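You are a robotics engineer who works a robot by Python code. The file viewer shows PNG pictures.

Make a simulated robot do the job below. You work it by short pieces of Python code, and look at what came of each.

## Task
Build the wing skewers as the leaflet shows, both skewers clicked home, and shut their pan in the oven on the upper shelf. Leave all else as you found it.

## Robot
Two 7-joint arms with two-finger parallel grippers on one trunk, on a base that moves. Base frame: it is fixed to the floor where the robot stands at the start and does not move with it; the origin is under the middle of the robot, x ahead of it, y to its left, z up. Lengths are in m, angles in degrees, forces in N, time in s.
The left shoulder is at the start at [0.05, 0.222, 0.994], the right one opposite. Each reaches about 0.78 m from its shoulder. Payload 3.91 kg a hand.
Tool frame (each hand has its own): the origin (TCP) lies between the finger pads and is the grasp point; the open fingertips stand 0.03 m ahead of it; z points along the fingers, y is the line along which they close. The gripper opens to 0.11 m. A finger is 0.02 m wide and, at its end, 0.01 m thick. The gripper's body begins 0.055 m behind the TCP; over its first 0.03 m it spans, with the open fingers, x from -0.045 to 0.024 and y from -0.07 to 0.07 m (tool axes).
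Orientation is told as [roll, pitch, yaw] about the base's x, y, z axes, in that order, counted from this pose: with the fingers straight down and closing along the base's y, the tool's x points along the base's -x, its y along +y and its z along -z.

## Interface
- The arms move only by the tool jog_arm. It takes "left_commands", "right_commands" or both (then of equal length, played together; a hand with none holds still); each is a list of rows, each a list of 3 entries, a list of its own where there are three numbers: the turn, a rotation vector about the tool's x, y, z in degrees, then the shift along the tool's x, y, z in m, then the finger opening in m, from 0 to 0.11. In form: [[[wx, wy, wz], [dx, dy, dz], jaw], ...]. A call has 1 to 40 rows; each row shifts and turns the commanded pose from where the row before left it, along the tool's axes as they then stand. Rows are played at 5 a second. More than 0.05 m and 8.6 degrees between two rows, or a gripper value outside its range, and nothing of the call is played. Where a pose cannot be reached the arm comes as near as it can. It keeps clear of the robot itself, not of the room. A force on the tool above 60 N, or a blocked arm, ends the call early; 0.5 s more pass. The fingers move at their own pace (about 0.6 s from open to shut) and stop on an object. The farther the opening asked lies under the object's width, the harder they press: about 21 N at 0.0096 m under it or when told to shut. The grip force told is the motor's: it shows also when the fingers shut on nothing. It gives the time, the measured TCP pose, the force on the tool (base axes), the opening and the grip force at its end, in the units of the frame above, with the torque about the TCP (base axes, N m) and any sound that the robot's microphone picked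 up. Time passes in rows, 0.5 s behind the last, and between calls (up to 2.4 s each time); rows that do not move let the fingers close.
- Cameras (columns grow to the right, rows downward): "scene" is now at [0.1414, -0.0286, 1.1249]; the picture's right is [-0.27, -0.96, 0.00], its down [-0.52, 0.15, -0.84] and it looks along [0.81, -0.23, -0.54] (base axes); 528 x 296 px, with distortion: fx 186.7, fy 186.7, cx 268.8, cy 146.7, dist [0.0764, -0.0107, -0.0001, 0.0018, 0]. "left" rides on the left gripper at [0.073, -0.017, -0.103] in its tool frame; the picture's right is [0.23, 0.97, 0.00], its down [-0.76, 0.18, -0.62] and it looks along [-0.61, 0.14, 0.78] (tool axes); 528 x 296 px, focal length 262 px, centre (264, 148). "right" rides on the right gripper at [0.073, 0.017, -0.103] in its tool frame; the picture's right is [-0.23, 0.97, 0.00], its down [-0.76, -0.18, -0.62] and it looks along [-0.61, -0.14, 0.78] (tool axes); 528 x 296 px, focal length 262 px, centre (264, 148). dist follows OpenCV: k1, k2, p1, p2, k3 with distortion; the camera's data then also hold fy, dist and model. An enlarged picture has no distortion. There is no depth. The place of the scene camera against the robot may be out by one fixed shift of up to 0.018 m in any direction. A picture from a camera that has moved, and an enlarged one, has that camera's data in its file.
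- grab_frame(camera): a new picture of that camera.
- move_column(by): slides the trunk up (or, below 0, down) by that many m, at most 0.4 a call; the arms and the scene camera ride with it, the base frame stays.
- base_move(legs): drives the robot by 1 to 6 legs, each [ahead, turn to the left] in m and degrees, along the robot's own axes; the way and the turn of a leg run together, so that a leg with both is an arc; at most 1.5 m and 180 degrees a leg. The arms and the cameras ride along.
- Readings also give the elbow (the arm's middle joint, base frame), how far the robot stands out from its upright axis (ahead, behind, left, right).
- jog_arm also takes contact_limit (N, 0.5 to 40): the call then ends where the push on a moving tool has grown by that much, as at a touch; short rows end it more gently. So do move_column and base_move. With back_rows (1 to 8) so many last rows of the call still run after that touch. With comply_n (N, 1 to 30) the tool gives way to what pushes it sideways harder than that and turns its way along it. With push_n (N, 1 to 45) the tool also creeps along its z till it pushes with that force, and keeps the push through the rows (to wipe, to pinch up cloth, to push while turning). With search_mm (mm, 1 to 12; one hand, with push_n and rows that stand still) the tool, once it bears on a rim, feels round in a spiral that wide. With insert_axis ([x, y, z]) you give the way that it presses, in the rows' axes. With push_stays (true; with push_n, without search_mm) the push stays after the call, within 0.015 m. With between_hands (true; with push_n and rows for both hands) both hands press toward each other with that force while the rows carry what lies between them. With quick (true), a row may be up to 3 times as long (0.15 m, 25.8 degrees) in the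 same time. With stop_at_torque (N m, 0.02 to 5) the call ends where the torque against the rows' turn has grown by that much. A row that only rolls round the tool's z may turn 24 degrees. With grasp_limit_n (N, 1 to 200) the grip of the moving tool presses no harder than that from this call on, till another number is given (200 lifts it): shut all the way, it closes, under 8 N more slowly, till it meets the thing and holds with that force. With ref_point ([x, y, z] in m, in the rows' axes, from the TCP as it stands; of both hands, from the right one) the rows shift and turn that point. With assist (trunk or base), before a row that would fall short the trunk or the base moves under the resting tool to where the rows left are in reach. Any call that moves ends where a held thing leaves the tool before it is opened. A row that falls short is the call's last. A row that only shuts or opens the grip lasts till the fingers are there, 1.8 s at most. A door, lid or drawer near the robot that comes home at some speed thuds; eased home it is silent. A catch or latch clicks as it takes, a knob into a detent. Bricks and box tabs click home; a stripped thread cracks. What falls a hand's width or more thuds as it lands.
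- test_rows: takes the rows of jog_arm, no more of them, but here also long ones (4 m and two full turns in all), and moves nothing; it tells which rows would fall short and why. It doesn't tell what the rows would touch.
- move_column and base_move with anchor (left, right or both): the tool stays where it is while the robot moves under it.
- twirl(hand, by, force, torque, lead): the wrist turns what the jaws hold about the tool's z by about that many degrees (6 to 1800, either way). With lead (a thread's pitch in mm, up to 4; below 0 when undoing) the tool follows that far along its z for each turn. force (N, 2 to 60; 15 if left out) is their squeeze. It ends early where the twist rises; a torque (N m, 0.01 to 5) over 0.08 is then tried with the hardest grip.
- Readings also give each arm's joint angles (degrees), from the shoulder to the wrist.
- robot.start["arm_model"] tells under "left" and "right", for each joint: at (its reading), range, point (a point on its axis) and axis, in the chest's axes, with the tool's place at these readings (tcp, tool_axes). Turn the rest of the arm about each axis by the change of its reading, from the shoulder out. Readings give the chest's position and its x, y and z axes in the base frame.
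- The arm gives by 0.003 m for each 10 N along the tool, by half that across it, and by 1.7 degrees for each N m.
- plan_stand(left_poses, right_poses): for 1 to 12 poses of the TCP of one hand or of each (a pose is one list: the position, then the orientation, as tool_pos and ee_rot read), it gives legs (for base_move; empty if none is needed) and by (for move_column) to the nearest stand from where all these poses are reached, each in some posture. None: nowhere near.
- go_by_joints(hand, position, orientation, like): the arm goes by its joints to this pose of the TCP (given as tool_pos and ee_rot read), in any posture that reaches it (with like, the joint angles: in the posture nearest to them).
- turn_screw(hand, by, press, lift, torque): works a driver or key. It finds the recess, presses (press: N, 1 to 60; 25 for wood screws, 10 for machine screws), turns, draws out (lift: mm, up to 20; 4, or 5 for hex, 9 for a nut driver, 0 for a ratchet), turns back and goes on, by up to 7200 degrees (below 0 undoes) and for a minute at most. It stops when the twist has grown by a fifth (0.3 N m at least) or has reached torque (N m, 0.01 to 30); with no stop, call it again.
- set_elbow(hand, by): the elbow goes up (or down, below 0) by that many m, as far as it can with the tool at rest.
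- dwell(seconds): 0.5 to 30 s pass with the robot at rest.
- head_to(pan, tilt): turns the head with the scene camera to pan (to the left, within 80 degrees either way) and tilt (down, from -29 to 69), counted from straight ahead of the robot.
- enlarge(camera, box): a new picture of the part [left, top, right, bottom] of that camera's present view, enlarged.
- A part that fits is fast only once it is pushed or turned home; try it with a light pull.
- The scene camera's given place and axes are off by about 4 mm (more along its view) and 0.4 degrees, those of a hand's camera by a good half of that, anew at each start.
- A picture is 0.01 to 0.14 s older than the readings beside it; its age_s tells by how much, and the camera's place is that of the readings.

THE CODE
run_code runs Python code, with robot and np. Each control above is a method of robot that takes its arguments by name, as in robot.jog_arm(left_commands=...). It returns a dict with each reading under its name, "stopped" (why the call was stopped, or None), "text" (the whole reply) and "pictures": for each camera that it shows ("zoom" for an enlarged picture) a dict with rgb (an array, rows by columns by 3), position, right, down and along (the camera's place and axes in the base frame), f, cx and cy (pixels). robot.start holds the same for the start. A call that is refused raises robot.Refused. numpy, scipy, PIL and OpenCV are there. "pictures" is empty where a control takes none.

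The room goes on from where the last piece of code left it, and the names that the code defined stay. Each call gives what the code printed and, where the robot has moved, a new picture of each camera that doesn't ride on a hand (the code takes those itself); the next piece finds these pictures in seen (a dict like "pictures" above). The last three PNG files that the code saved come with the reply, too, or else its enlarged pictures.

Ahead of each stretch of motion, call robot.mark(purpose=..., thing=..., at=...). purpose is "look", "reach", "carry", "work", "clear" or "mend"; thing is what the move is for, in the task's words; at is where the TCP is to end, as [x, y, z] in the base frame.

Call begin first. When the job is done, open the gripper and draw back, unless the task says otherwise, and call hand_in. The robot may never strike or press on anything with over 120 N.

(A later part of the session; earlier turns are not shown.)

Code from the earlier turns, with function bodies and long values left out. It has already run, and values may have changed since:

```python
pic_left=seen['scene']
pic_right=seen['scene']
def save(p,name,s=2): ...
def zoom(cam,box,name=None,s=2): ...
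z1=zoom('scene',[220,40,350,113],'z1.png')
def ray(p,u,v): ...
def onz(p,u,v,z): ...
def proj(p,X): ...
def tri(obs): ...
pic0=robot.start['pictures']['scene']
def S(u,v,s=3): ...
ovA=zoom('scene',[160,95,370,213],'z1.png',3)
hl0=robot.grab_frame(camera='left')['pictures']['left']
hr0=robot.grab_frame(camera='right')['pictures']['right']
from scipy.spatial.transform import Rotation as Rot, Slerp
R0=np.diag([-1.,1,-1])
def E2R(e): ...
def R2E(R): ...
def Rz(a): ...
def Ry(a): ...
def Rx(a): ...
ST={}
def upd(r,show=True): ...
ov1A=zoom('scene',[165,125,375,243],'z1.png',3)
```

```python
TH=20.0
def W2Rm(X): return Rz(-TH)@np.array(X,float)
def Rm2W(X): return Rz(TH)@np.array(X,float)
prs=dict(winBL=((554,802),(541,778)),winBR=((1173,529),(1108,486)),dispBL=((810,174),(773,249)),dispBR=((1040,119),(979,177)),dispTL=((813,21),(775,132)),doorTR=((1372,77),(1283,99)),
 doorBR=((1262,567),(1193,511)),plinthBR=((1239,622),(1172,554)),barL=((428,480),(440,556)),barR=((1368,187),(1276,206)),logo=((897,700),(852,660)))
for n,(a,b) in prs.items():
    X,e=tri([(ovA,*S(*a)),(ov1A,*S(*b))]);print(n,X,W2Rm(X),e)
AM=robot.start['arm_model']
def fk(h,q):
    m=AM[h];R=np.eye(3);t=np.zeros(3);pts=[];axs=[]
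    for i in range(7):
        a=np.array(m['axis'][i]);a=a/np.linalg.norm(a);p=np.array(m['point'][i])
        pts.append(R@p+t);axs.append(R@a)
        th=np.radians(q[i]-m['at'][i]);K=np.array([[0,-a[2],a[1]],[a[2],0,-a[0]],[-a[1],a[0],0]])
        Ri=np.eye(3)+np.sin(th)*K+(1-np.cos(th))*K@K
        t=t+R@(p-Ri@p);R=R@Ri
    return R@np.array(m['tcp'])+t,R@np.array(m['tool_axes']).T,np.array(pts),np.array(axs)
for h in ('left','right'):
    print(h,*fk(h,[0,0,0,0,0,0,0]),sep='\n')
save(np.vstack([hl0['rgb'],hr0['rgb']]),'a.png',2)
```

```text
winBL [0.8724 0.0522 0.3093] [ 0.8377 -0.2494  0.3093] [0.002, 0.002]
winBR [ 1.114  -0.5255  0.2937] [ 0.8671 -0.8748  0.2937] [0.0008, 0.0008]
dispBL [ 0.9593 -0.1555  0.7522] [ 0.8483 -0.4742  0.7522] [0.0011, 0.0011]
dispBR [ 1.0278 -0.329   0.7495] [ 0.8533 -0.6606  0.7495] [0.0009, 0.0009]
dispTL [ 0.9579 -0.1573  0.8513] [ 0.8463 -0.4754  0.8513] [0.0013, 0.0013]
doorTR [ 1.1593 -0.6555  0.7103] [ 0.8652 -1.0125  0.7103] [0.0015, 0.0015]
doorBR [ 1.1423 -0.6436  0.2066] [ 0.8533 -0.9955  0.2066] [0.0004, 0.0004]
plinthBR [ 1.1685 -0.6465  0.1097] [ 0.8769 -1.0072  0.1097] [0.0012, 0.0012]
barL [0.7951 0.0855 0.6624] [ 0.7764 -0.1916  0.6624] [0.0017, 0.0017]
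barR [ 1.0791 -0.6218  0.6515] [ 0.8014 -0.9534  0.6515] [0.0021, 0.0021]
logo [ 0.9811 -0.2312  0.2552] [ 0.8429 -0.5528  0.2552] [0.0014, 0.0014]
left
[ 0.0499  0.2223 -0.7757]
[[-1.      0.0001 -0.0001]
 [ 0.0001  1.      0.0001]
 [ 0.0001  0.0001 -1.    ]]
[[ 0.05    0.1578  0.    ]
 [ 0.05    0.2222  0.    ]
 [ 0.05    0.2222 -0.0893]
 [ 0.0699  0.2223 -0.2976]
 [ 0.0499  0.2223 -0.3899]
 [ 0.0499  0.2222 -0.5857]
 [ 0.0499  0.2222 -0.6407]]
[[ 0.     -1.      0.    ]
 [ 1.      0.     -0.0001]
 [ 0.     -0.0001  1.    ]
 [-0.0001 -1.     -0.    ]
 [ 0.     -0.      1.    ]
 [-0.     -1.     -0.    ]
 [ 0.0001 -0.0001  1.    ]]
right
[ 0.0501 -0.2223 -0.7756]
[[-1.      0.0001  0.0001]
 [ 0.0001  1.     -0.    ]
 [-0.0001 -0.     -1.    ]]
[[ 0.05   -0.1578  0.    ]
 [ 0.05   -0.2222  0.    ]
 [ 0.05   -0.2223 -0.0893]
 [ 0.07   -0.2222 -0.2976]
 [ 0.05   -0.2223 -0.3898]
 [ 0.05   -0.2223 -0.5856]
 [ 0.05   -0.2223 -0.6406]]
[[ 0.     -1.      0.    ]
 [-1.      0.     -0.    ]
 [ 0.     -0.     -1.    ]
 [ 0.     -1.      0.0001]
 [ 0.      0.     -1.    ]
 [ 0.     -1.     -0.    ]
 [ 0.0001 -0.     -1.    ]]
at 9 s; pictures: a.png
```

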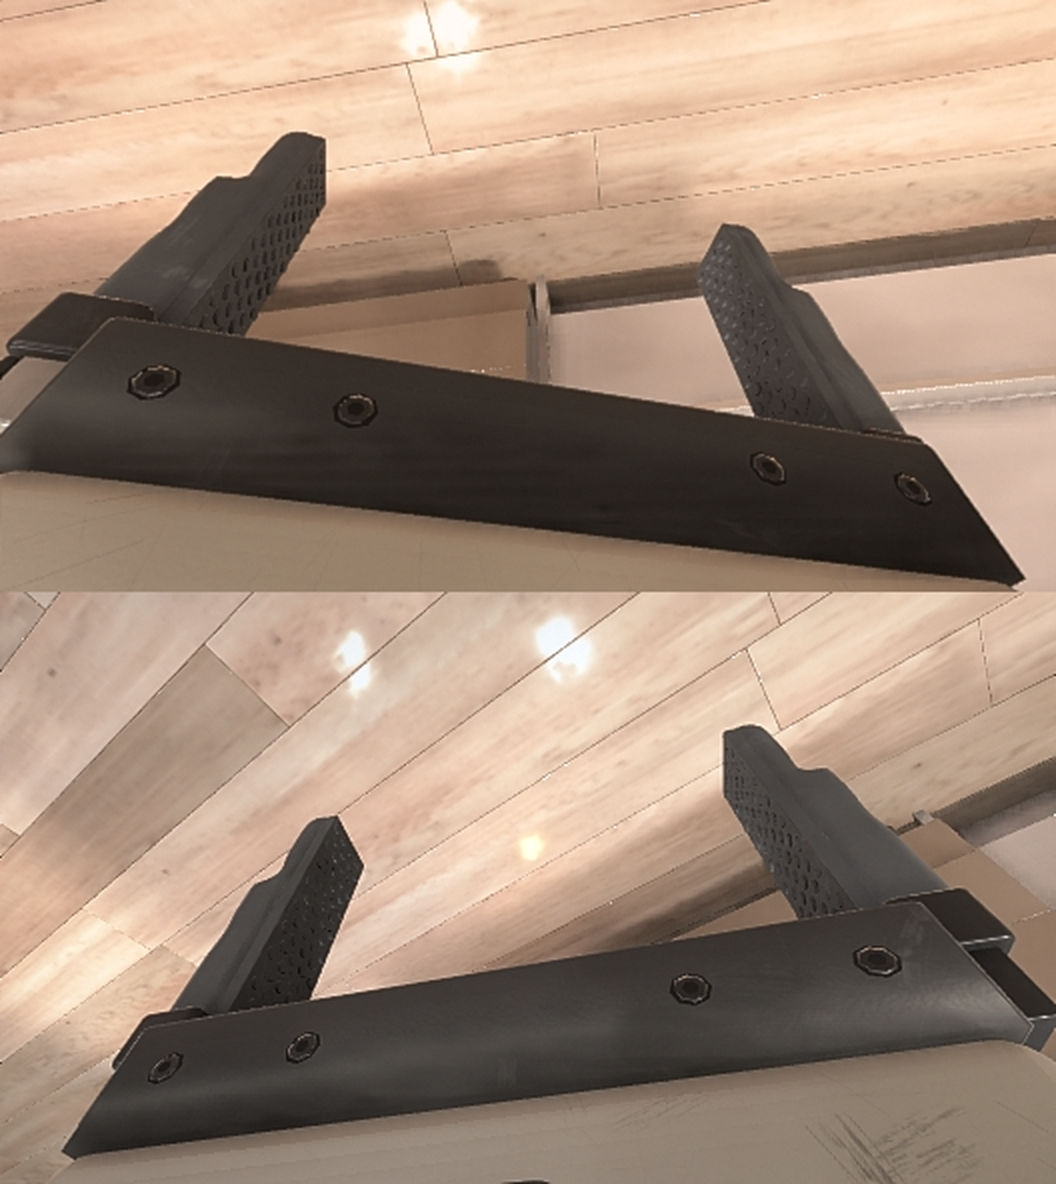

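```python
def onplane(p,u,v,n,c):
    o,d=ray(p,u,v); n=np.array(n,float); return o+d*(c-n@o)/(n@d)
nY=Rm2W([0,1,0]); nX=Rm2W([1,0,0])
for n,(u,v),Y in [('TL',(90,378),-2.38),('TR',(629,373),-2.38),('panL',(110,345),-2.5),('panR',(283,343),-2.5),('block',(415,358),-2.52),('sktop',(417,270),-2.52),('orange1',(497,345),-2.48),('orange2',(560,346),-2.48),('leafTL',(161,163),-2.72),('leafBR',(429,339),-2.66)]:
    print(n,W2Rm(onplane(z1,*S(u,v,2),nY,Y)))
from scipy.optimize import least_squares
def ik(h,p,R,q0,w0=0.002):
    rg=np.array(AM[h]['range']);q0=np.clip(np.array(q0,float),rg[:,0]+1.01,rg[:,1]-1.01)
    def f(q):
        P,Q,_,_=fk(h,q)
        return np.r_[(P-p)*10,Rot.from_matrix(Q@R.T).as_rotvec(),w0*np.radians(q-q0)]
    def J(q):
        P,Q,pts,axs=fk(h,q)
        return np.vstack([10*np.cross(axs,P-pts).T,axs.T,w0*np.eye(7)])*np.pi/180
    s=least_squares(f,q0,J,bounds=(rg[:,0]+1,rg[:,1]-1),max_nfev=80)
    e=f(s.x);return s.x,np.linalg.norm(e[:3])/10,np.degrees(np.linalg.norm(e[3:6]))
q=ST['right_joint angles']
for e in ([0,0,0],[0,-30,0],[0,-45,0],[0,0,45]):
  for p in ([0.38,-0.25,-0.15],[0.42,-0.25,-0.30],[0.42,0.0,-0.22],[0.42,0.05,-0.18],[0.5,0.0,-0.22],[0.5,-0.25,-0.2]):
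    s,ep,er=ik('right',np.array(p),E2R(e),q)
    print(e,p,s.round(0),round(ep,4),round(er,1),fk('right',s)[2][3])
```

```text
TL [ 0.1392 -2.38    0.8459]
TR [-0.6319 -2.38    0.8387]
panL [ 0.113  -2.5     0.8759]
panR [-0.1383 -2.5     0.8747]
block [-0.3381 -2.52    0.8479]
sktop [-0.3406 -2.52    0.9721]
orange1 [-0.4556 -2.48    0.8692]
orange2 [-0.5518 -2.48    0.8663]
leafTL [ 0.0242 -2.72    1.1144]
leafBR [-0.3816 -2.66    0.8594]
[0, 0, 0] [0.38, -0.25, -0.15] [  61.   55.  -47.  119.   84. -114.   56.] 0.0 0.0 [ 0.2163 -0.4581 -0.0754]
[0, 0, 0] [0.42, -0.25, -0.3] [  34.   42.  -36.  105.   54. -106.   39.] 0.0 0.0 [ 0.192  -0.4125 -0.1805]
[0, 0, 0] [0.42, 0.0, -0.22] [  60.    8.  -60.   93.   59. -114.   70.] 0.0 0.0 [ 0.3135 -0.2458 -0.1378]
[0, 0, 0] [0.42, 0.05, -0.18] [  69.   -1.  -62.   85.   64. -114.   74.] 0.0 0.0 [ 0.3306 -0.2019 -0.0991]
[0, 0, 0] [0.5, 0.0, -0.22] [  73.    6.  -69.   70.   68. -101.   59.] 0.0 0.0 [ 0.3376 -0.2338 -0.0784]
[0, 0, 0] [0.5, -0.25, -0.2] [  58.   36.  -42.   87.   61. -114.   34.] 0.0 0.0 [ 0.2694 -0.386  -0.1183]
[0, -30, 0] [0.38, -0.25, -0.15] [  33.   55.  -21.  140.   54. -107.   52.] 0.0 0.0 [ 0.1619 -0.4606 -0.14  ]
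[0, -30, 0] [0.42, -0.25, -0.3] [ 15.  50. -31. 125.  31. -82.  45.] 0.0 0.0 [ 0.1176 -0.4441 -0.1875]
[0, -30, 0] [0.42, 0.0, -0.22] [  52.   11.  -65.  113.   27. -111.   73.] 0.0 0.0 [ 0.2893 -0.261  -0.1738]
[0, -30, 0] [0.42, 0.05, -0.18] [  62.    2.  -68.  105.   34. -113.   79.] 0.0 0.0 [ 0.3178 -0.2144 -0.1312]
[0, -30, 0] [0.5, 0.0, -0.22] [  56.    9.  -61.   96.   27. -101.   63.] 0.0 0.0 [ 0.3023 -0.2502 -0.1566]
[0, -30, 0] [0.5, -0.25, -0.2] [ 40.  43. -32. 113.  42. -95.  38.] 0.0 0.0 [ 0.2068 -0.4186 -0.1606]
[0, -45, 0] [0.38, -0.25, -0.15] [ 63.  76. -61. 143.  54. -79.  66.] 0.0083 7.2 [ 0.1319 -0.5073 -0.0316]
[0, -45, 0] [0.42, -0.25, -0.3] [  2.  50. -26. 129.  12. -68.  49.] 0.0 0.0 [ 0.0741 -0.4438 -0.1982]
[0, -45, 0] [0.42, 0.0, -0.22] [  42.   10.  -65.  118.    1. -108.   66.] 0.0 0.0 [ 0.2529 -0.2555 -0.2161]
[0, -45, 0] [0.42, 0.05, -0.18] [  55.    2.  -71.  111.   11. -113.   75.] 0.0 0.0 [ 0.299  -0.2131 -0.1639]
[0, -45, 0] [0.5, 0.0, -0.22] [ 51.  11. -65. 103.  11. -96.  66.] 0.0 0.0 [ 0.2865 -0.2621 -0.1773]
[0, -45, 0] [0.5, -0.25, -0.2] [ 29.  46. -29. 121.  29. -82.  42.] 0.0 0.0 [ 0.1695 -0.4302 -0.1773]
[0, 0, 45] [0.38, -0.25, -0.15] [  61.   55.  -47.  119.   84. -114.   11.] 0.0 0.0 [ 0.2163 -0.4581 -0.0754]
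[0, 0, 45] [0.42, -0.25, -0.3] [  38.   45.  -42.  105.   58. -103.   -4.] 0.0 0.0 [ 0.1961 -0.4243 -0.1636]
[0, 0, 45] [0.42, 0.0, -0.22] [  61.    8.  -61.   93.   60. -113.   26.] 0.0 0.0 [ 0.3153 -0.2483 -0.1337]
[0, 0, 45] [0.42, 0.05, -0.18] [  69.   -1.  -62.   85.   64. -114.   29.] 0.0 0.0 [ 0.3306 -0.2019 -0.0991]
[0, 0, 45] [0.5, 0.0, -0.22] [  73.    6.  -69.   70.   67. -102.   14.] 0.0 0.0 [ 0.337  -0.233  -0.0805]
[0, 0, 45] [0.5, -0.25, -0.2] [  58.   36.  -42.   87.   61. -114.  -11.] 0.0 0.0 [ 0.2694 -0.3863 -0.1178]
at 9 s; pictures: none, as the robot has not moved
```

```python
def pose(h): return np.array(ST[h+'_tool_pos'],float),E2R(ST[h+'_ee_rot'])
JAW={'left':0.11,'right':0.11}
def poses2rows(p0,Ra,ps,jaws):
    rows=[];p=p0;R=Ra
    for (q,Q),j in zip(ps,jaws):
        rows.append([np.degrees(Rot.from_matrix(R.T@Q).as_rotvec()).tolist(),(R.T@(q-p)).tolist(),float(j)]);p,R=q,Q
    return rows
def path(p0,Ra,wps,v=0.035,w=7.0,n=None,blend=0.0):
    P=[np.array(p0,float)]+[np.array(a[0],float) for a in wps];Q=[Ra]+[a[1] for a in wps]
    c=[max(np.linalg.norm(P[i+1]-P[i])/v,np.degrees(Rot.from_matrix(Q[i].T@Q[i+1]).magnitude())/w,1e-6) for i in range(len(wps))]
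    s=np.r_[0,np.cumsum(c)];T=s[-1]
    if n is None: n=max(int(np.ceil(T+1.5)),2)
    sp=np.minimum(np.minimum(np.arange(1,n+1),np.arange(n,0,-1))/2.3,1);u=np.cumsum(sp)/sp.sum()*T
    sl=Slerp(s,Rot.from_matrix(np.array(Q)));P=np.array(P)
    def at(t): return np.array([np.interp(t,s,P[:,k]) for k in range(3)])
    out=[]
    for t in u:
        t=min(t,T);b=min(blend/v,t,T-t)
        out.append((np.mean([at(x) for x in np.linspace(t-b,t+b,9)],0),sl(t).as_matrix()))
    return out
def mkrows(h,wps,jaw=None,**k):
    p0,Ra=pose(h);ps=path(p0,Ra,wps,**k)
    return poses2rows(p0,Ra,ps,[JAW[h] if jaw is None else jaw]*len(ps))
KNOWN=set(robot.start.keys())
def brief(r,hs=('left','right')):
    print('t',r['time'],'stopped',r['stopped'],'base',r['robot x, y, heading'],'chest',r['chest position'])
    for h in hs: print(' ',h,r[h+'_tool_pos'],r[h+'_ee_rot'],'F',r[h+'_contact_force'],'T',r[h+'_torque'],'w',r[h+'_width'],'g',r[h+'_grasp_force'],'q',r[h+'_joint angles'],'elb',r[h+'_elbow'])
    for l in r['text'].split('\n'):
        if l.split(':')[0] not in KNOWN: print('  >>',l)
def jog(left=None,right=None,show=True,**k):
    a={}
    if left is not None: a['left_commands']=left
    if right is not None: a['right_commands']=right
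    r=upd(robot.jog_arm(**a,**k),False)
    if left is not None: JAW['left']=left[-1][2]
    if right is not None: JAW['right']=right[-1][2]
    if show: brief(r,[h for h,x in (('left',left),('right',right)) if x is not None])
    return r
def go(h,wps,jaw=None,v=0.035,w=7.0,blend=0.0,n=None,**k):
    return jog(**{h:mkrows(h,wps,jaw,v=v,w=w,blend=blend,n=n)},**k)
def rows2(lw,rw,lj=None,rj=None,**k):
    n=max(len(mkrows('left',lw,**k)),len(mkrows('right',rw,**k)))
    return mkrows('left',lw,lj,n=n,**k),mkrows('right',rw,rj,n=n,**k)
def base(): 
    x,y,a=ST['robot x, y, heading'];return np.array([x,y,0.]),a
def B2W(p): o,a=base();return o+Rz(a)@np.array(p,float)
def W2B(p): o,a=base();return Rz(-a)@(np.array(p,float)-o)
L,Rr=rows2([([0.38,0.22,0.99],E2R([0,0,0]))],[([0.40,-0.27,1.05],E2R([0,0,0]))],lj=0.06,rj=0.06)
t=robot.test_rows(left_commands=L,right_commands=Rr);print(t['text'])
```

```text
every row is in reach
at 9 s; pictures: scene
```

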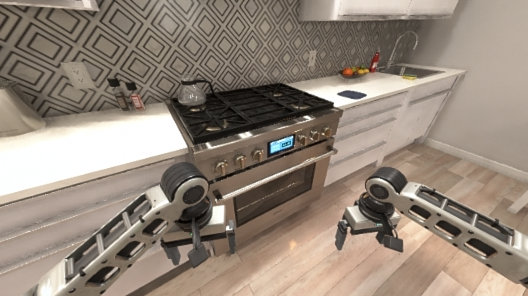

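```python
robot.mark(purpose="reach", thing="skewers on the table", at=[0.40,-0.27,1.05])
r=jog(left=L,right=Rr); print(r['stands out'])
robot.mark(purpose="reach", thing="skewers on the table", at=Rm2W([-0.33,-2.42,1.05]).tolist())
r=upd(robot.base_move(legs=[[0.489,-69.5],[0.60,0]]))
print(W2Rm(base()[0]))
```

```text
t 11.3 stopped None base [-0.0007, 0.0013, -0.1] chest [-0.0004, -0.0004, 1.2304]
  left [0.3809, 0.2209, 0.9909] [0.0, -0.1, 0.0] F [0.1, 0.7, -0.7] T [0.03, -0.01, 0.01] w 0.0601 g 0.0 q [53.3, 52.6, -56.1, 118.4, 72.5, -102.7, 57.3] elb [0.2117, 0.4477, 1.1235]
  right [0.399, -0.2681, 1.0507] [-0.1, 0.0, -0.1] F [-0.1, 0.2, -0.5] T [0.02, -0.02, -0.01] w 0.0605 g 0.0 q [60.0, 57.6, -50.8, 114.0, 80.5, -108.1, 49.5] elb [0.2074, -0.4641, 1.1539]
  >> left joints allow a turn about the tool's z of: [230.0, -120.0]
  >> right joints allow a turn about the tool's z of: [120.0, -220.0]
[0.447, 0.293, 0.519, 0.538]
time: 17.7
left_tool_pos: [0.9574, -1.0813, 0.9915]
left_ee_rot: [-0.1, 0.0, -67.7]
left_contact_force: [-0.5, -0.5, -0.3]
left_torque: [0.01, -0.02, 0.03]
left_width: 0.0601
left_grasp_force: 0.0
left_joint angles: [53.3, 52.6, -56.0, 118.3, 72.5, -102.8, 57.3]
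left_elbow: [1.1061, -0.8375, 1.1225]
right_tool_pos: [0.5098, -1.286, 1.0503]
right_ee_rot: [0.0, 0.0, -67.6]
right_contact_force: [-0.2, 0.4, 0.1]
right_torque: [0.04, 0.01, 0.02]
right_width: 0.0605
right_grasp_force: 0.0
right_joint angles: [59.9, 57.6, -50.7, 113.9, 80.6, -108.2, 49.3]
right_elbow: [0.2539, -1.1783, 1.1545]
trunk travel left (down, up): [-0.472, 0.01]
robot x, y, heading: [0.6076, -0.8141, -67.7]
stands out: [0.447, 0.293, 0.519, 0.538]
chest position: [0.6082, -0.8132, 1.2293]
chest axes: [[0.379, -0.9254, 0.0005], [0.9254, 0.379, 0.0], [-0.0002, 0.0004, 1.0]]
head pan, tilt: [-10.1, 32.9]
cut short: leg 1
[ 0.2925 -0.9728  0.    ]
at 18 s; pictures: scene
```

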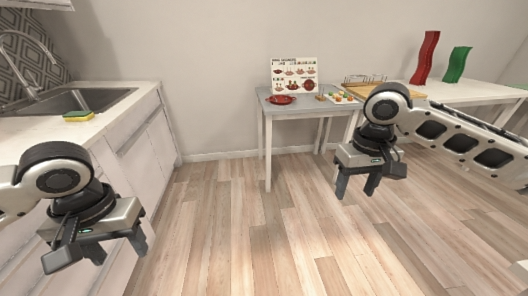

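```python
print(r['stopped'])
m0=seen['scene']
mA=zoom('scene',[250,50,370,118],'z1.png',3)
mB=zoom('scene',[262,56,328,94],'z2.png',3)
save(m0,'a.png',3)
```

```text
None
at 18 s; pictures: z1.png, z2.png, a.png
```

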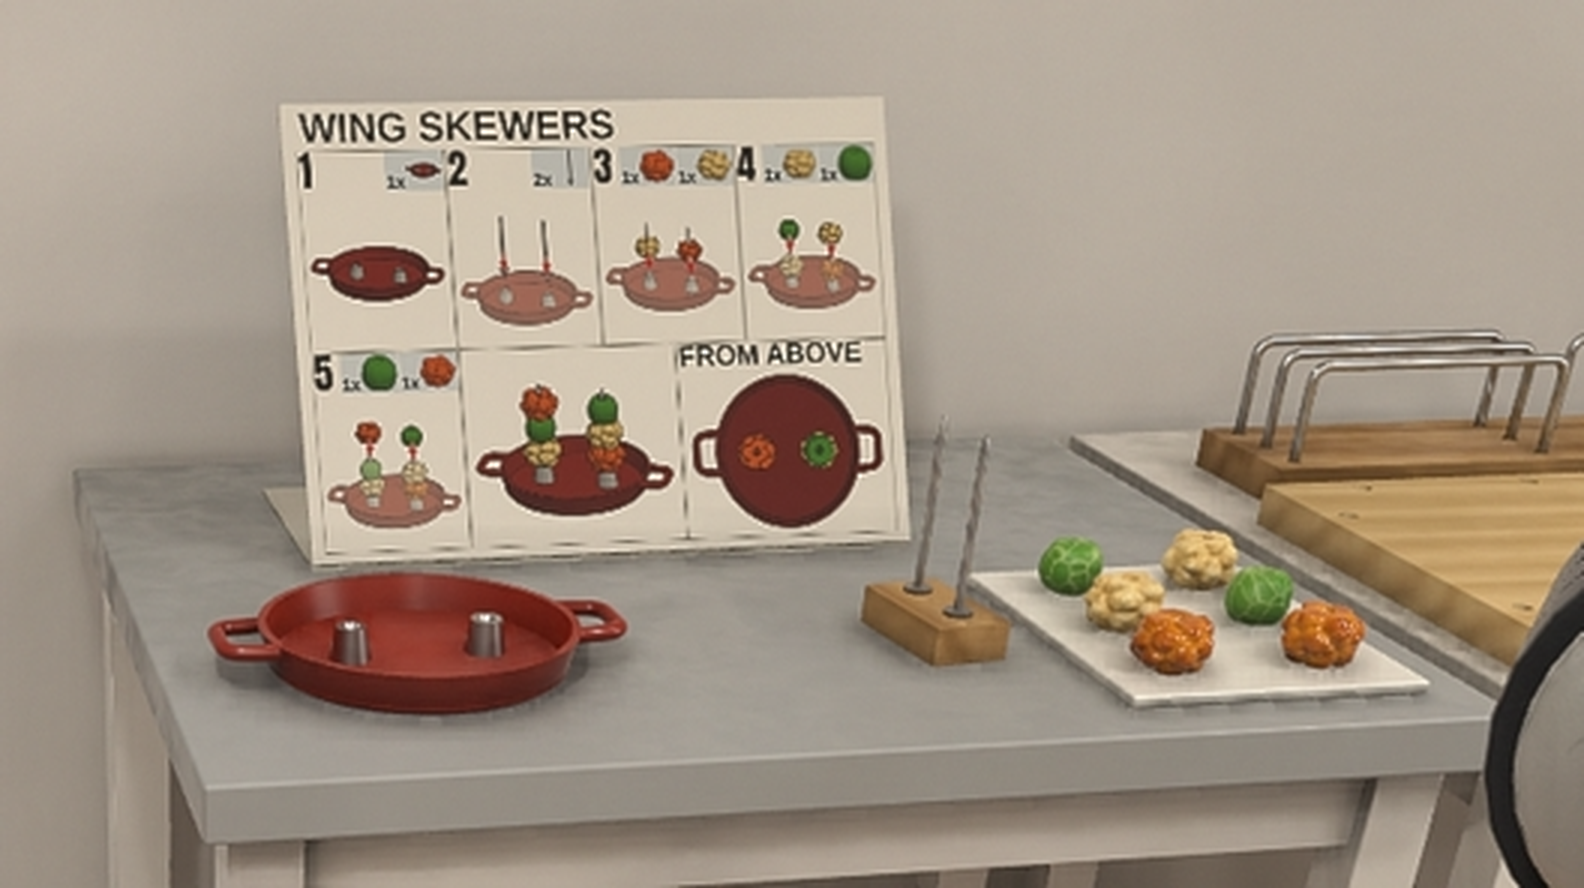

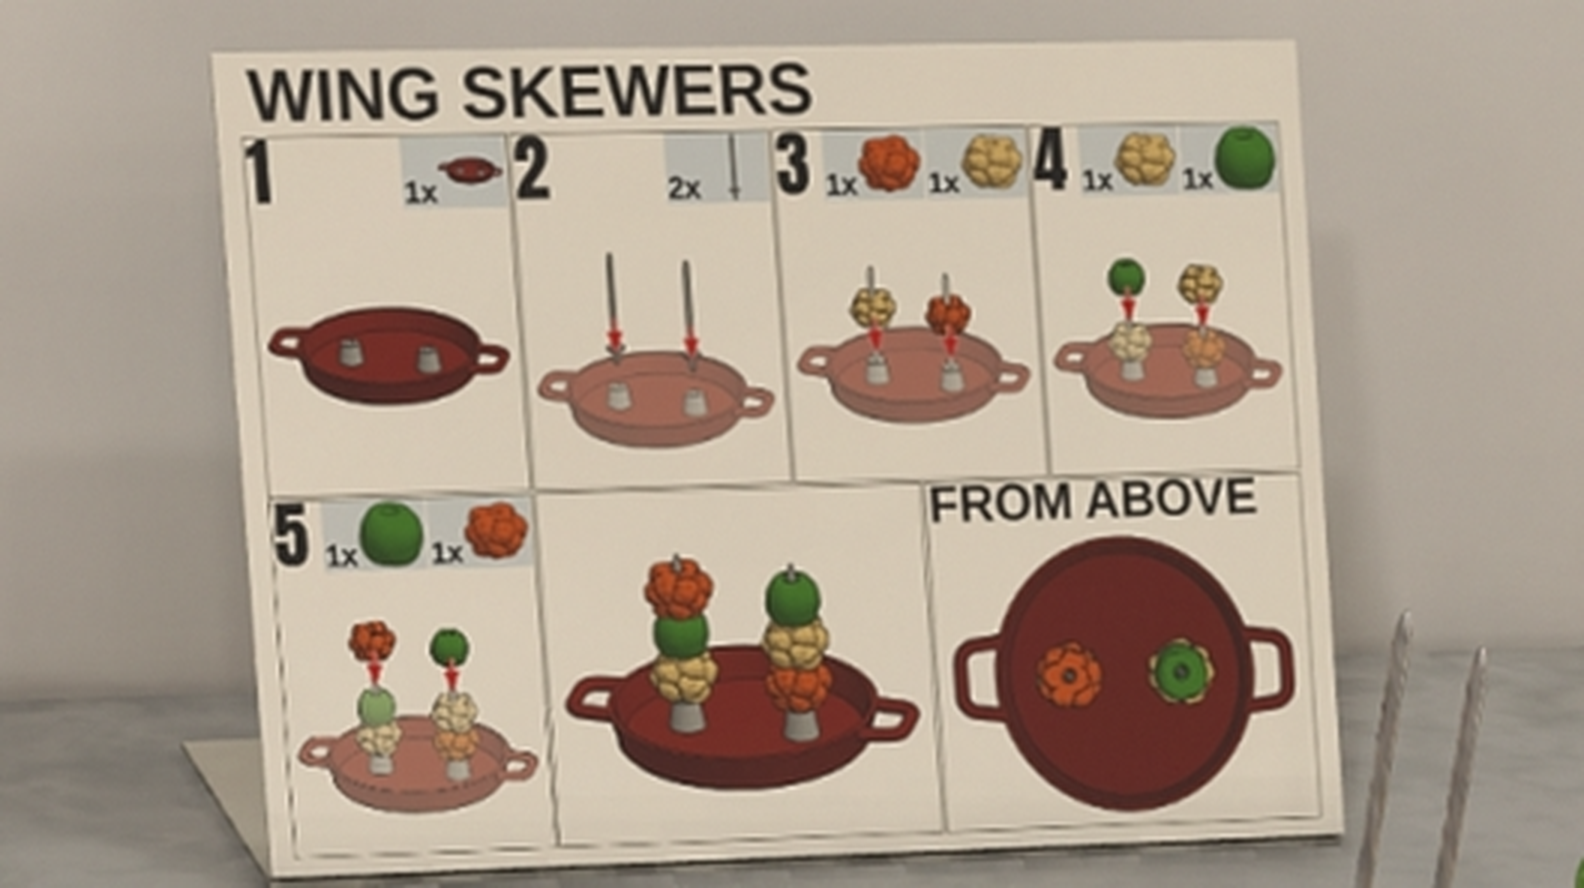

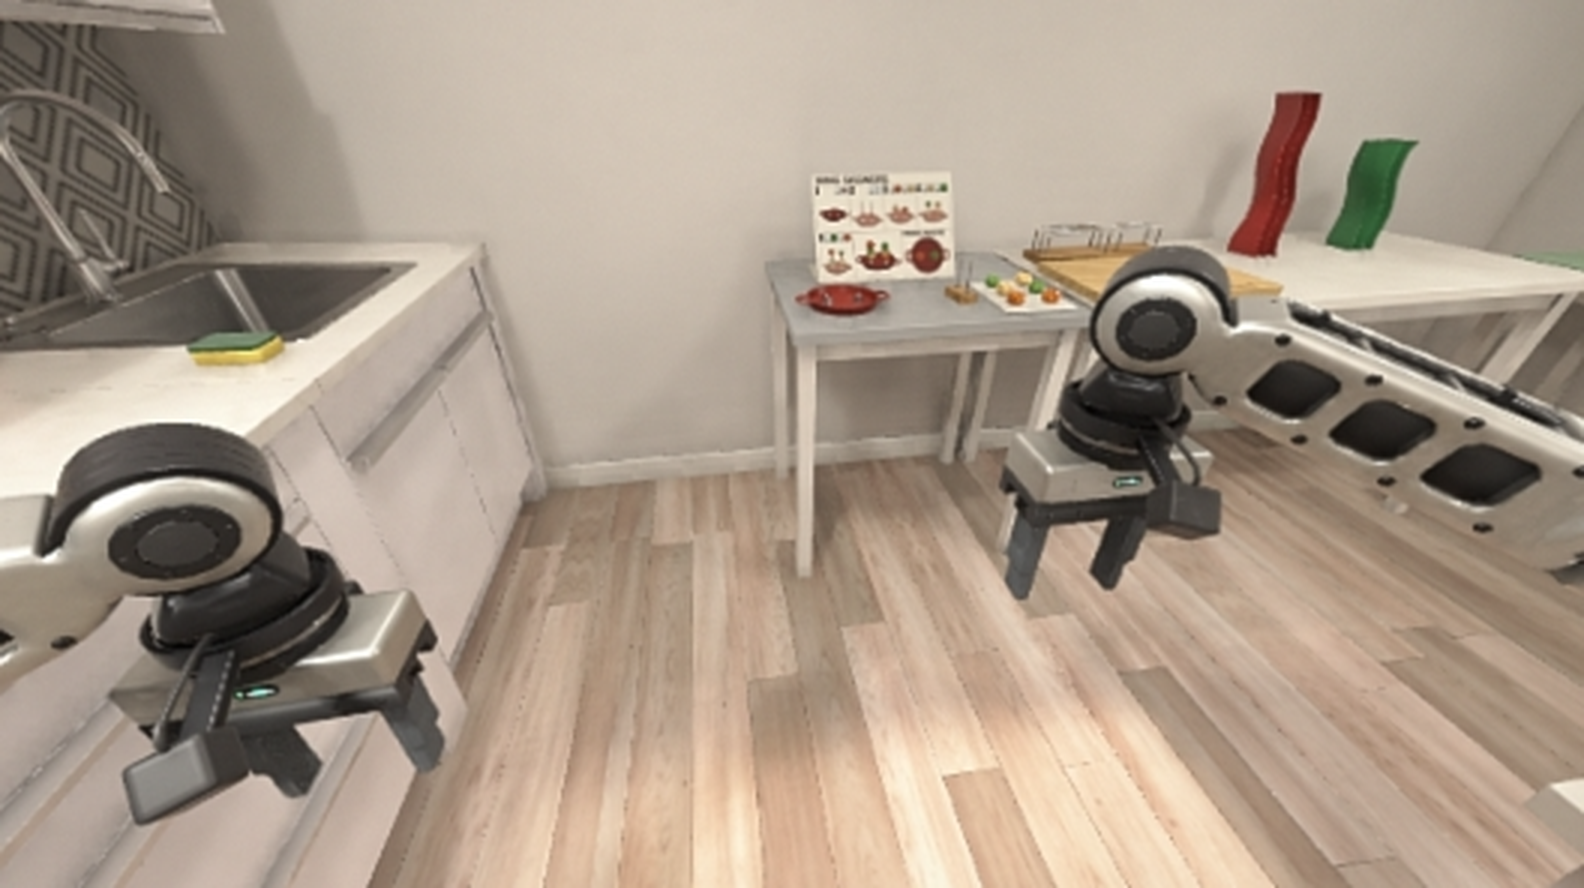

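```python
prs=dict(TL=((90,378),(206,789)),BL=((90,329),(75,470)),sockL=((169,339),(350,625)),sockR=((224,339),(485,618)),leafTL=((161,163),(279,105)),leafTR=((415,166),(883,97)),leafBR=((429,339),(910,540)),sk1=((418,270),(988,435)),or1=((497,345),(1173,641)),or2=((560,346),(1322,635)),plateFL=((472,363),(1134,700)))
for n,(a,b) in prs.items():
    X,e=tri([(z1,*S(*a,2)),(mA,*S(*b))]);print(n,W2Rm(X),e,W2Rm(onz(mA,*S(*b),0.85)))
print('leg',W2Rm(onz(m0,*S(804,577),0)),'wall',W2Rm(onz(m0,*S(550,489),0)),W2Rm(onz(m0,*S(930,456),0)))
print('ctr',W2Rm(onz(m0,*S(484,243),0.92)),W2Rm(onz(m0,*S(250,430),0.92)))
print('isl',W2Rm(onz(m0,*S(1546,784),0.92)),W2Rm(tri([(m0,*S(1546,784)),(z1,*S(580,471,2))])[0]))
```

```text
TL [ 0.1384 -2.3699  0.8474] [0.0003, 0.0003] [ 0.1389 -2.364   0.85  ]
BL [ 0.1632 -2.9964  0.8487] [0.0013, 0.0013] [ 0.1623 -2.9945  0.85  ]
sockL [ 0.0294 -2.5424  0.877 ] [0.0021, 0.0021] [ 0.0177 -2.6181  0.85  ]
sockR [-0.0526 -2.5458  0.8759] [0.0012, 0.0012] [-0.069  -2.6198  0.85  ]
leafTL [ 0.0247 -2.8852  1.1123] [0.0007, 0.0007] [-0.2444 -4.749   0.85  ]
leafTR [-0.3933 -2.8966  1.1074] [0.0002, 0.0002] [-1.0787 -4.7065  0.85  ]
leafBR [-0.3945 -2.7437  0.8497] [0.0006, 0.0006] [-0.3931 -2.7413  0.85  ]
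sk1 [-0.346  -2.5369  0.9727] [0.0023, 0.0023] [-0.5503 -2.996   0.85  ]
or1 [-0.4522 -2.4665  0.8699] [0.001, 0.001] [-0.48   -2.5189  0.85  ]
or2 [-0.5496 -2.4723  0.8667] [0.0006, 0.0006] [-0.5765 -2.5169  0.85  ]
plateFL [-0.4066 -2.4151  0.8529] [0.0008, 0.0008] [-0.412  -2.4243  0.85  ]
leg [ 0.1158 -2.3973  0.    ] wall [ 1.0363 -2.9959  0.    ] [-0.5093 -3.0113  0.    ]
ctr [ 1.0012 -3.0072  0.92  ] [ 0.9647 -1.9264  0.92  ]
isl [-0.2659 -1.2777  0.92  ] [-0.2784 -1.281   0.9123]
at 18 s; pictures: none, as the robot has not moved
```

```python
robot.mark(purpose="look", thing="way to the table", at=ST['right_tool_pos'])
r=upd(robot.head_to(pan=-10,tilt=58),False)
m1=robot.grab_frame(camera='scene')['pictures']['scene'];save(m1,'a.png',3)
print(W2B(m1['position']))
```

```text
[ 0.1175 -0.0124  1.3193]
at 19 s; pictures: scene, a.png
```

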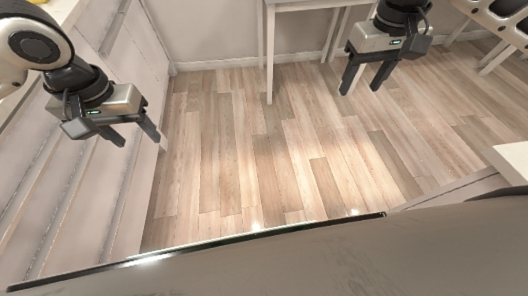

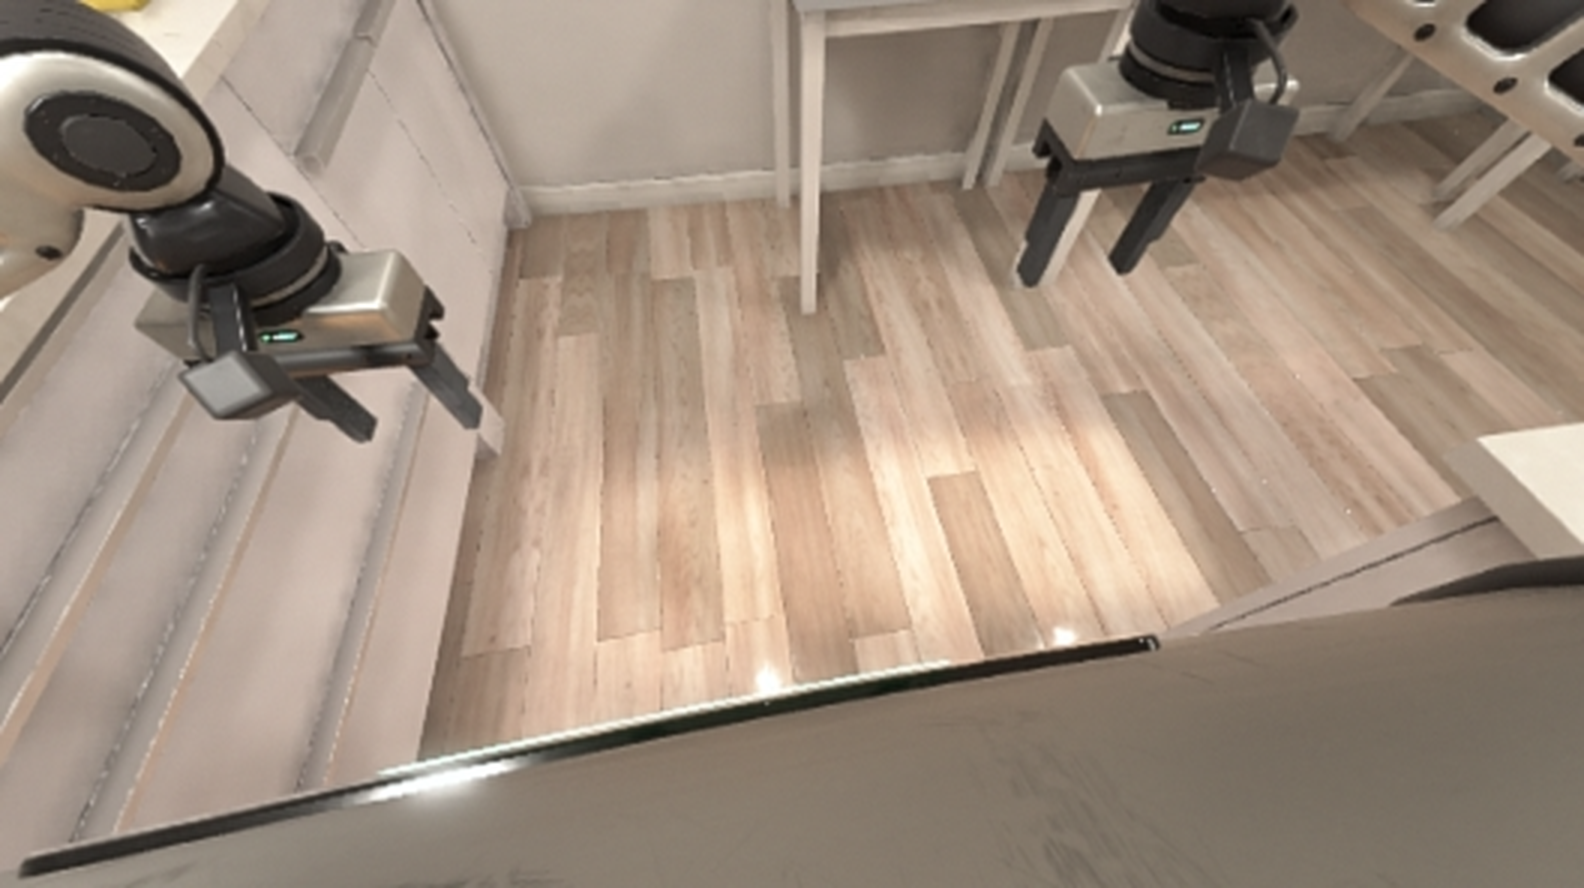

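```python
print(W2B(onz(m1,*S(770,690),0.25)),W2B(onz(m1,*S(770,690),0.0)))
def rbase():
    o,a=base();p=W2Rm(o);return np.array([p[0],p[1],a-TH])
def simlegs(s,legs,tr=False):
    x,y,a=s;T=[]
    for d,t in legs:
        for i in range(20):
            am=np.radians(a+t/40);x+=d/20*np.cos(am);y+=d/20*np.sin(am);a+=t/20;T.append([x,y,a])
    return np.array(T) if tr else np.array([x,y,a])
s0=rbase();goal=np.array([-0.08,-2.11,-90])
def mk(v): return [[v[0],v[1]],[v[0],goal[2]-s0[2]-v[1]],[0.12,0]]
sol=least_squares(lambda v:(simlegs(s0,mk(v))-goal)[:2],[0.55,-40]).x
legs=[[round(float(a),3),round(float(b),1)] for a,b in mk(sol)];print(legs)
T=simlegs(s0,legs,True);print(np.hypot(T[:,0]+0.278,T[:,1]+1.281).min())
robot.mark(purpose="reach", thing="skewers on the table", at=Rm2W([-0.35,-2.51,1.05]).tolist())
r=upd(robot.base_move(legs=legs),False);brief(r);print(rbase())
```

```text
[0.2852 0.0244 0.25  ] [0.3245 0.033  0.    ]
[[0.554, -43.7], [0.554, 41.4], [0.12, 0.0]]
0.4307403201331031
t 26.1 stopped None base [0.6402, -2.0071, -71.0] chest [0.6424, -2.0108, 1.2294]
  left [0.9781, -2.2973, 0.9899] [0.0, -0.1, -70.6] F [-1.2, -0.2, -0.1] T [0.02, 0.0, 0.02] w 0.0601 g 0.1 q [53.3, 52.5, -56.0, 118.3, 72.4, -102.8, 57.3] elb [1.1358, -2.0648, 1.1233]
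  right [0.5209, -2.4772, 1.0505] [0.0, -0.1, -70.5] F [-0.4, 0.1, -0.7] T [0.04, 0.02, 0.01] w 0.0605 g 0.0 q [59.9, 57.6, -50.6, 113.9, 80.6, -108.2, 49.3] elb [0.2736, -2.3612, 1.1528]
[ -0.0849  -2.105  -91.    ]
at 26 s; pictures: scene
```

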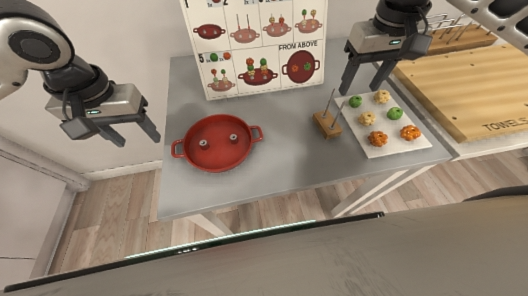

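```python
t0=seen['scene']
tP=zoom('scene',[160,108,275,173],'z1.png',3)
tS=zoom('scene',[280,84,384,142],'z2.png',3)
tF=zoom('scene',[325,86,445,154],'z3.png',3)
```

```text
at 26 s; pictures: z1.png, z2.png, z3.png
```

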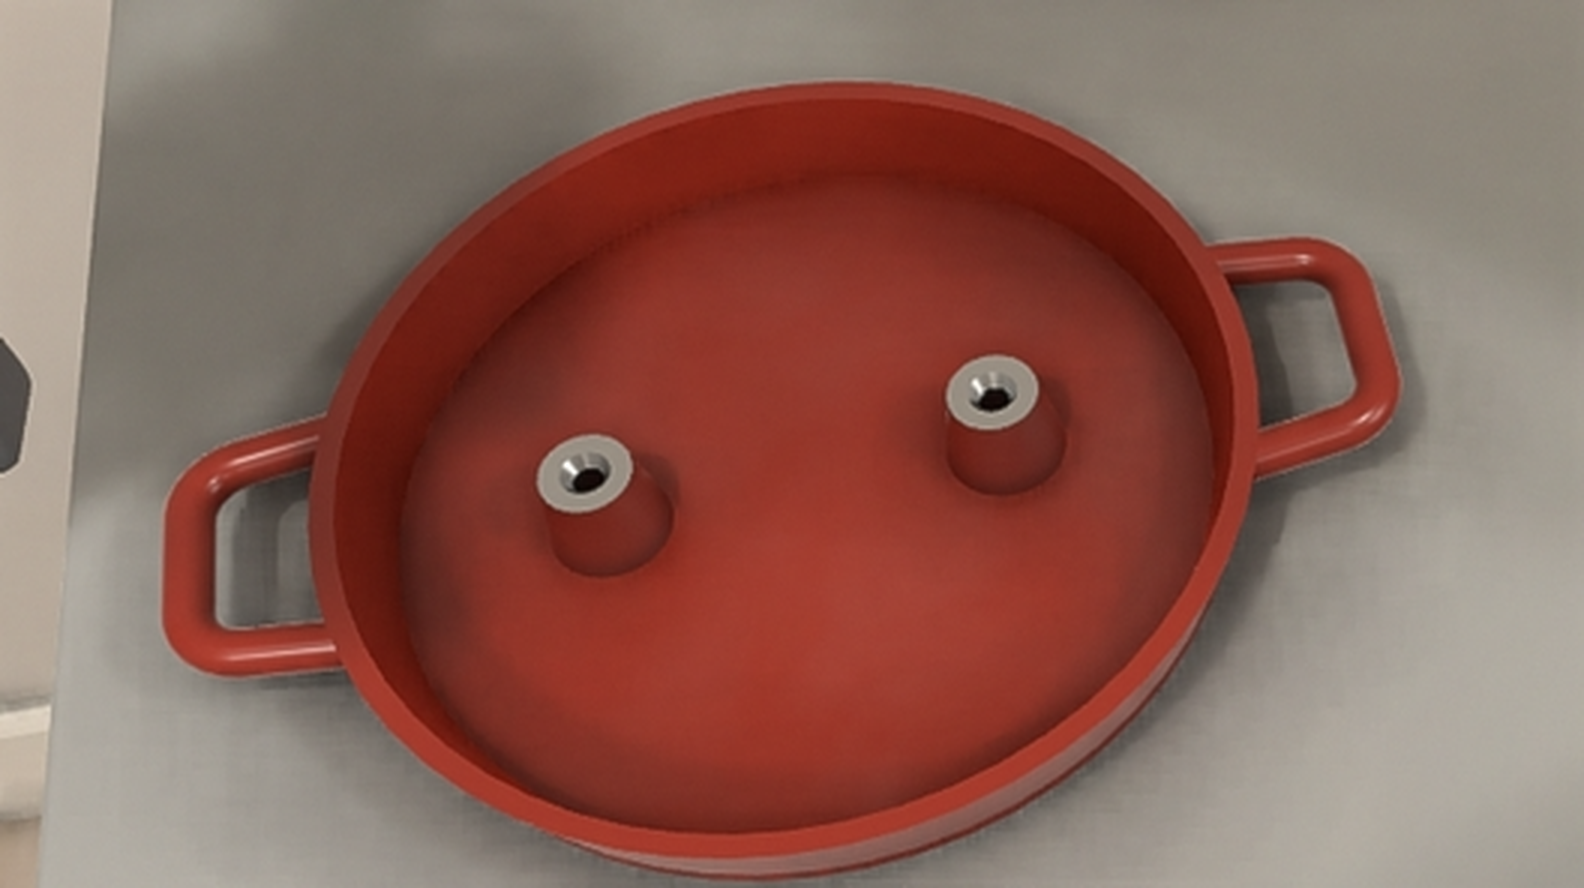

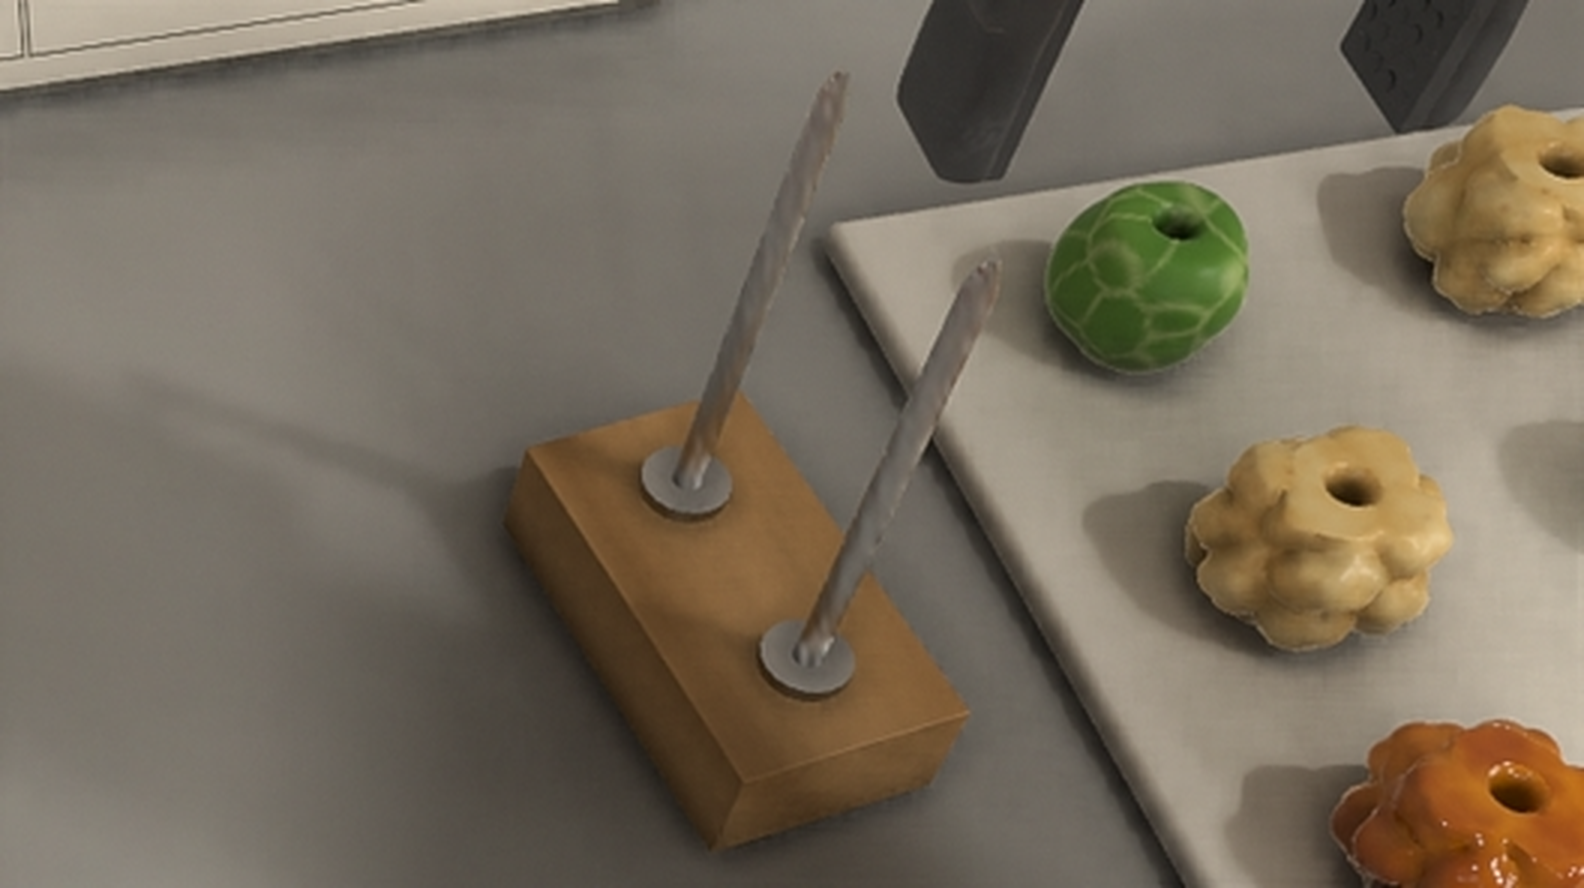

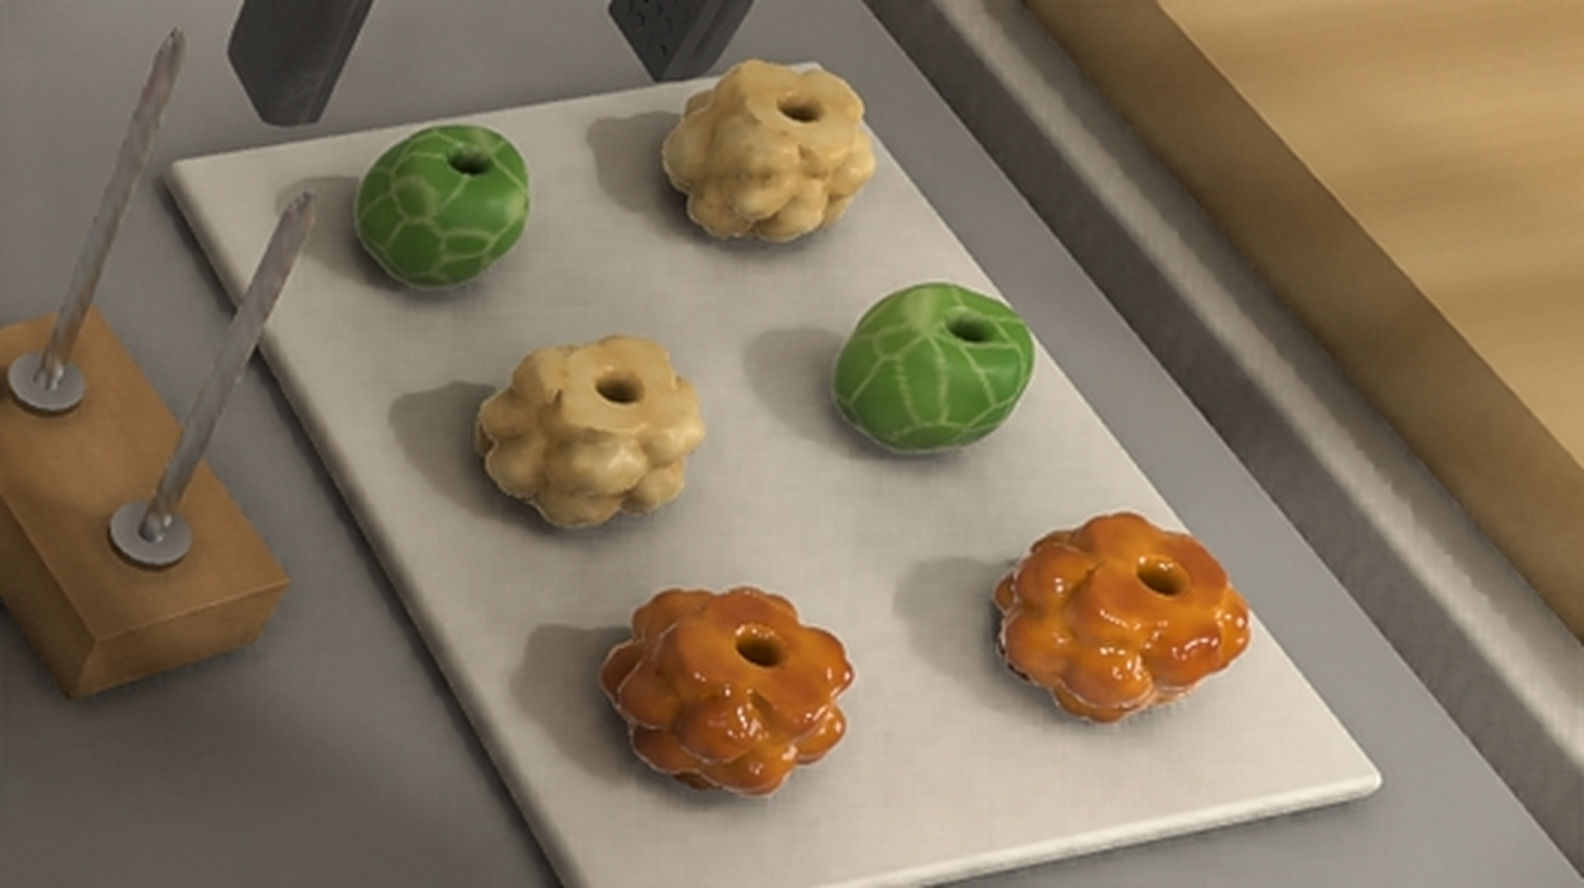

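```python
def frame(cam,name=None,s=3):
    r=robot.grab_frame(camera=cam);p=r['pictures'][cam]
    if name: save(p,name,s)
    return p
hl=frame('left','a.png');hr=frame('right','b.png')
print({k:v for k,v in hr.items() if k!='rgb'})
print(robot.grab_frame(camera='right')['text'])
```

```text
{'position': array([ 0.5125, -2.4031,  1.1555]), 'right': array([ 0.994 ,  0.1093, -0.0008]), 'down': array([ 0.086 , -0.7774,  0.623 ]), 'along': array([ 0.0674, -0.6194, -0.7822]), 'f': 261.9, 'cx': 264.0, 'cy': 148.0, 'age_s': 0.036}
taken
at 26 s; pictures: a.png, b.png
```

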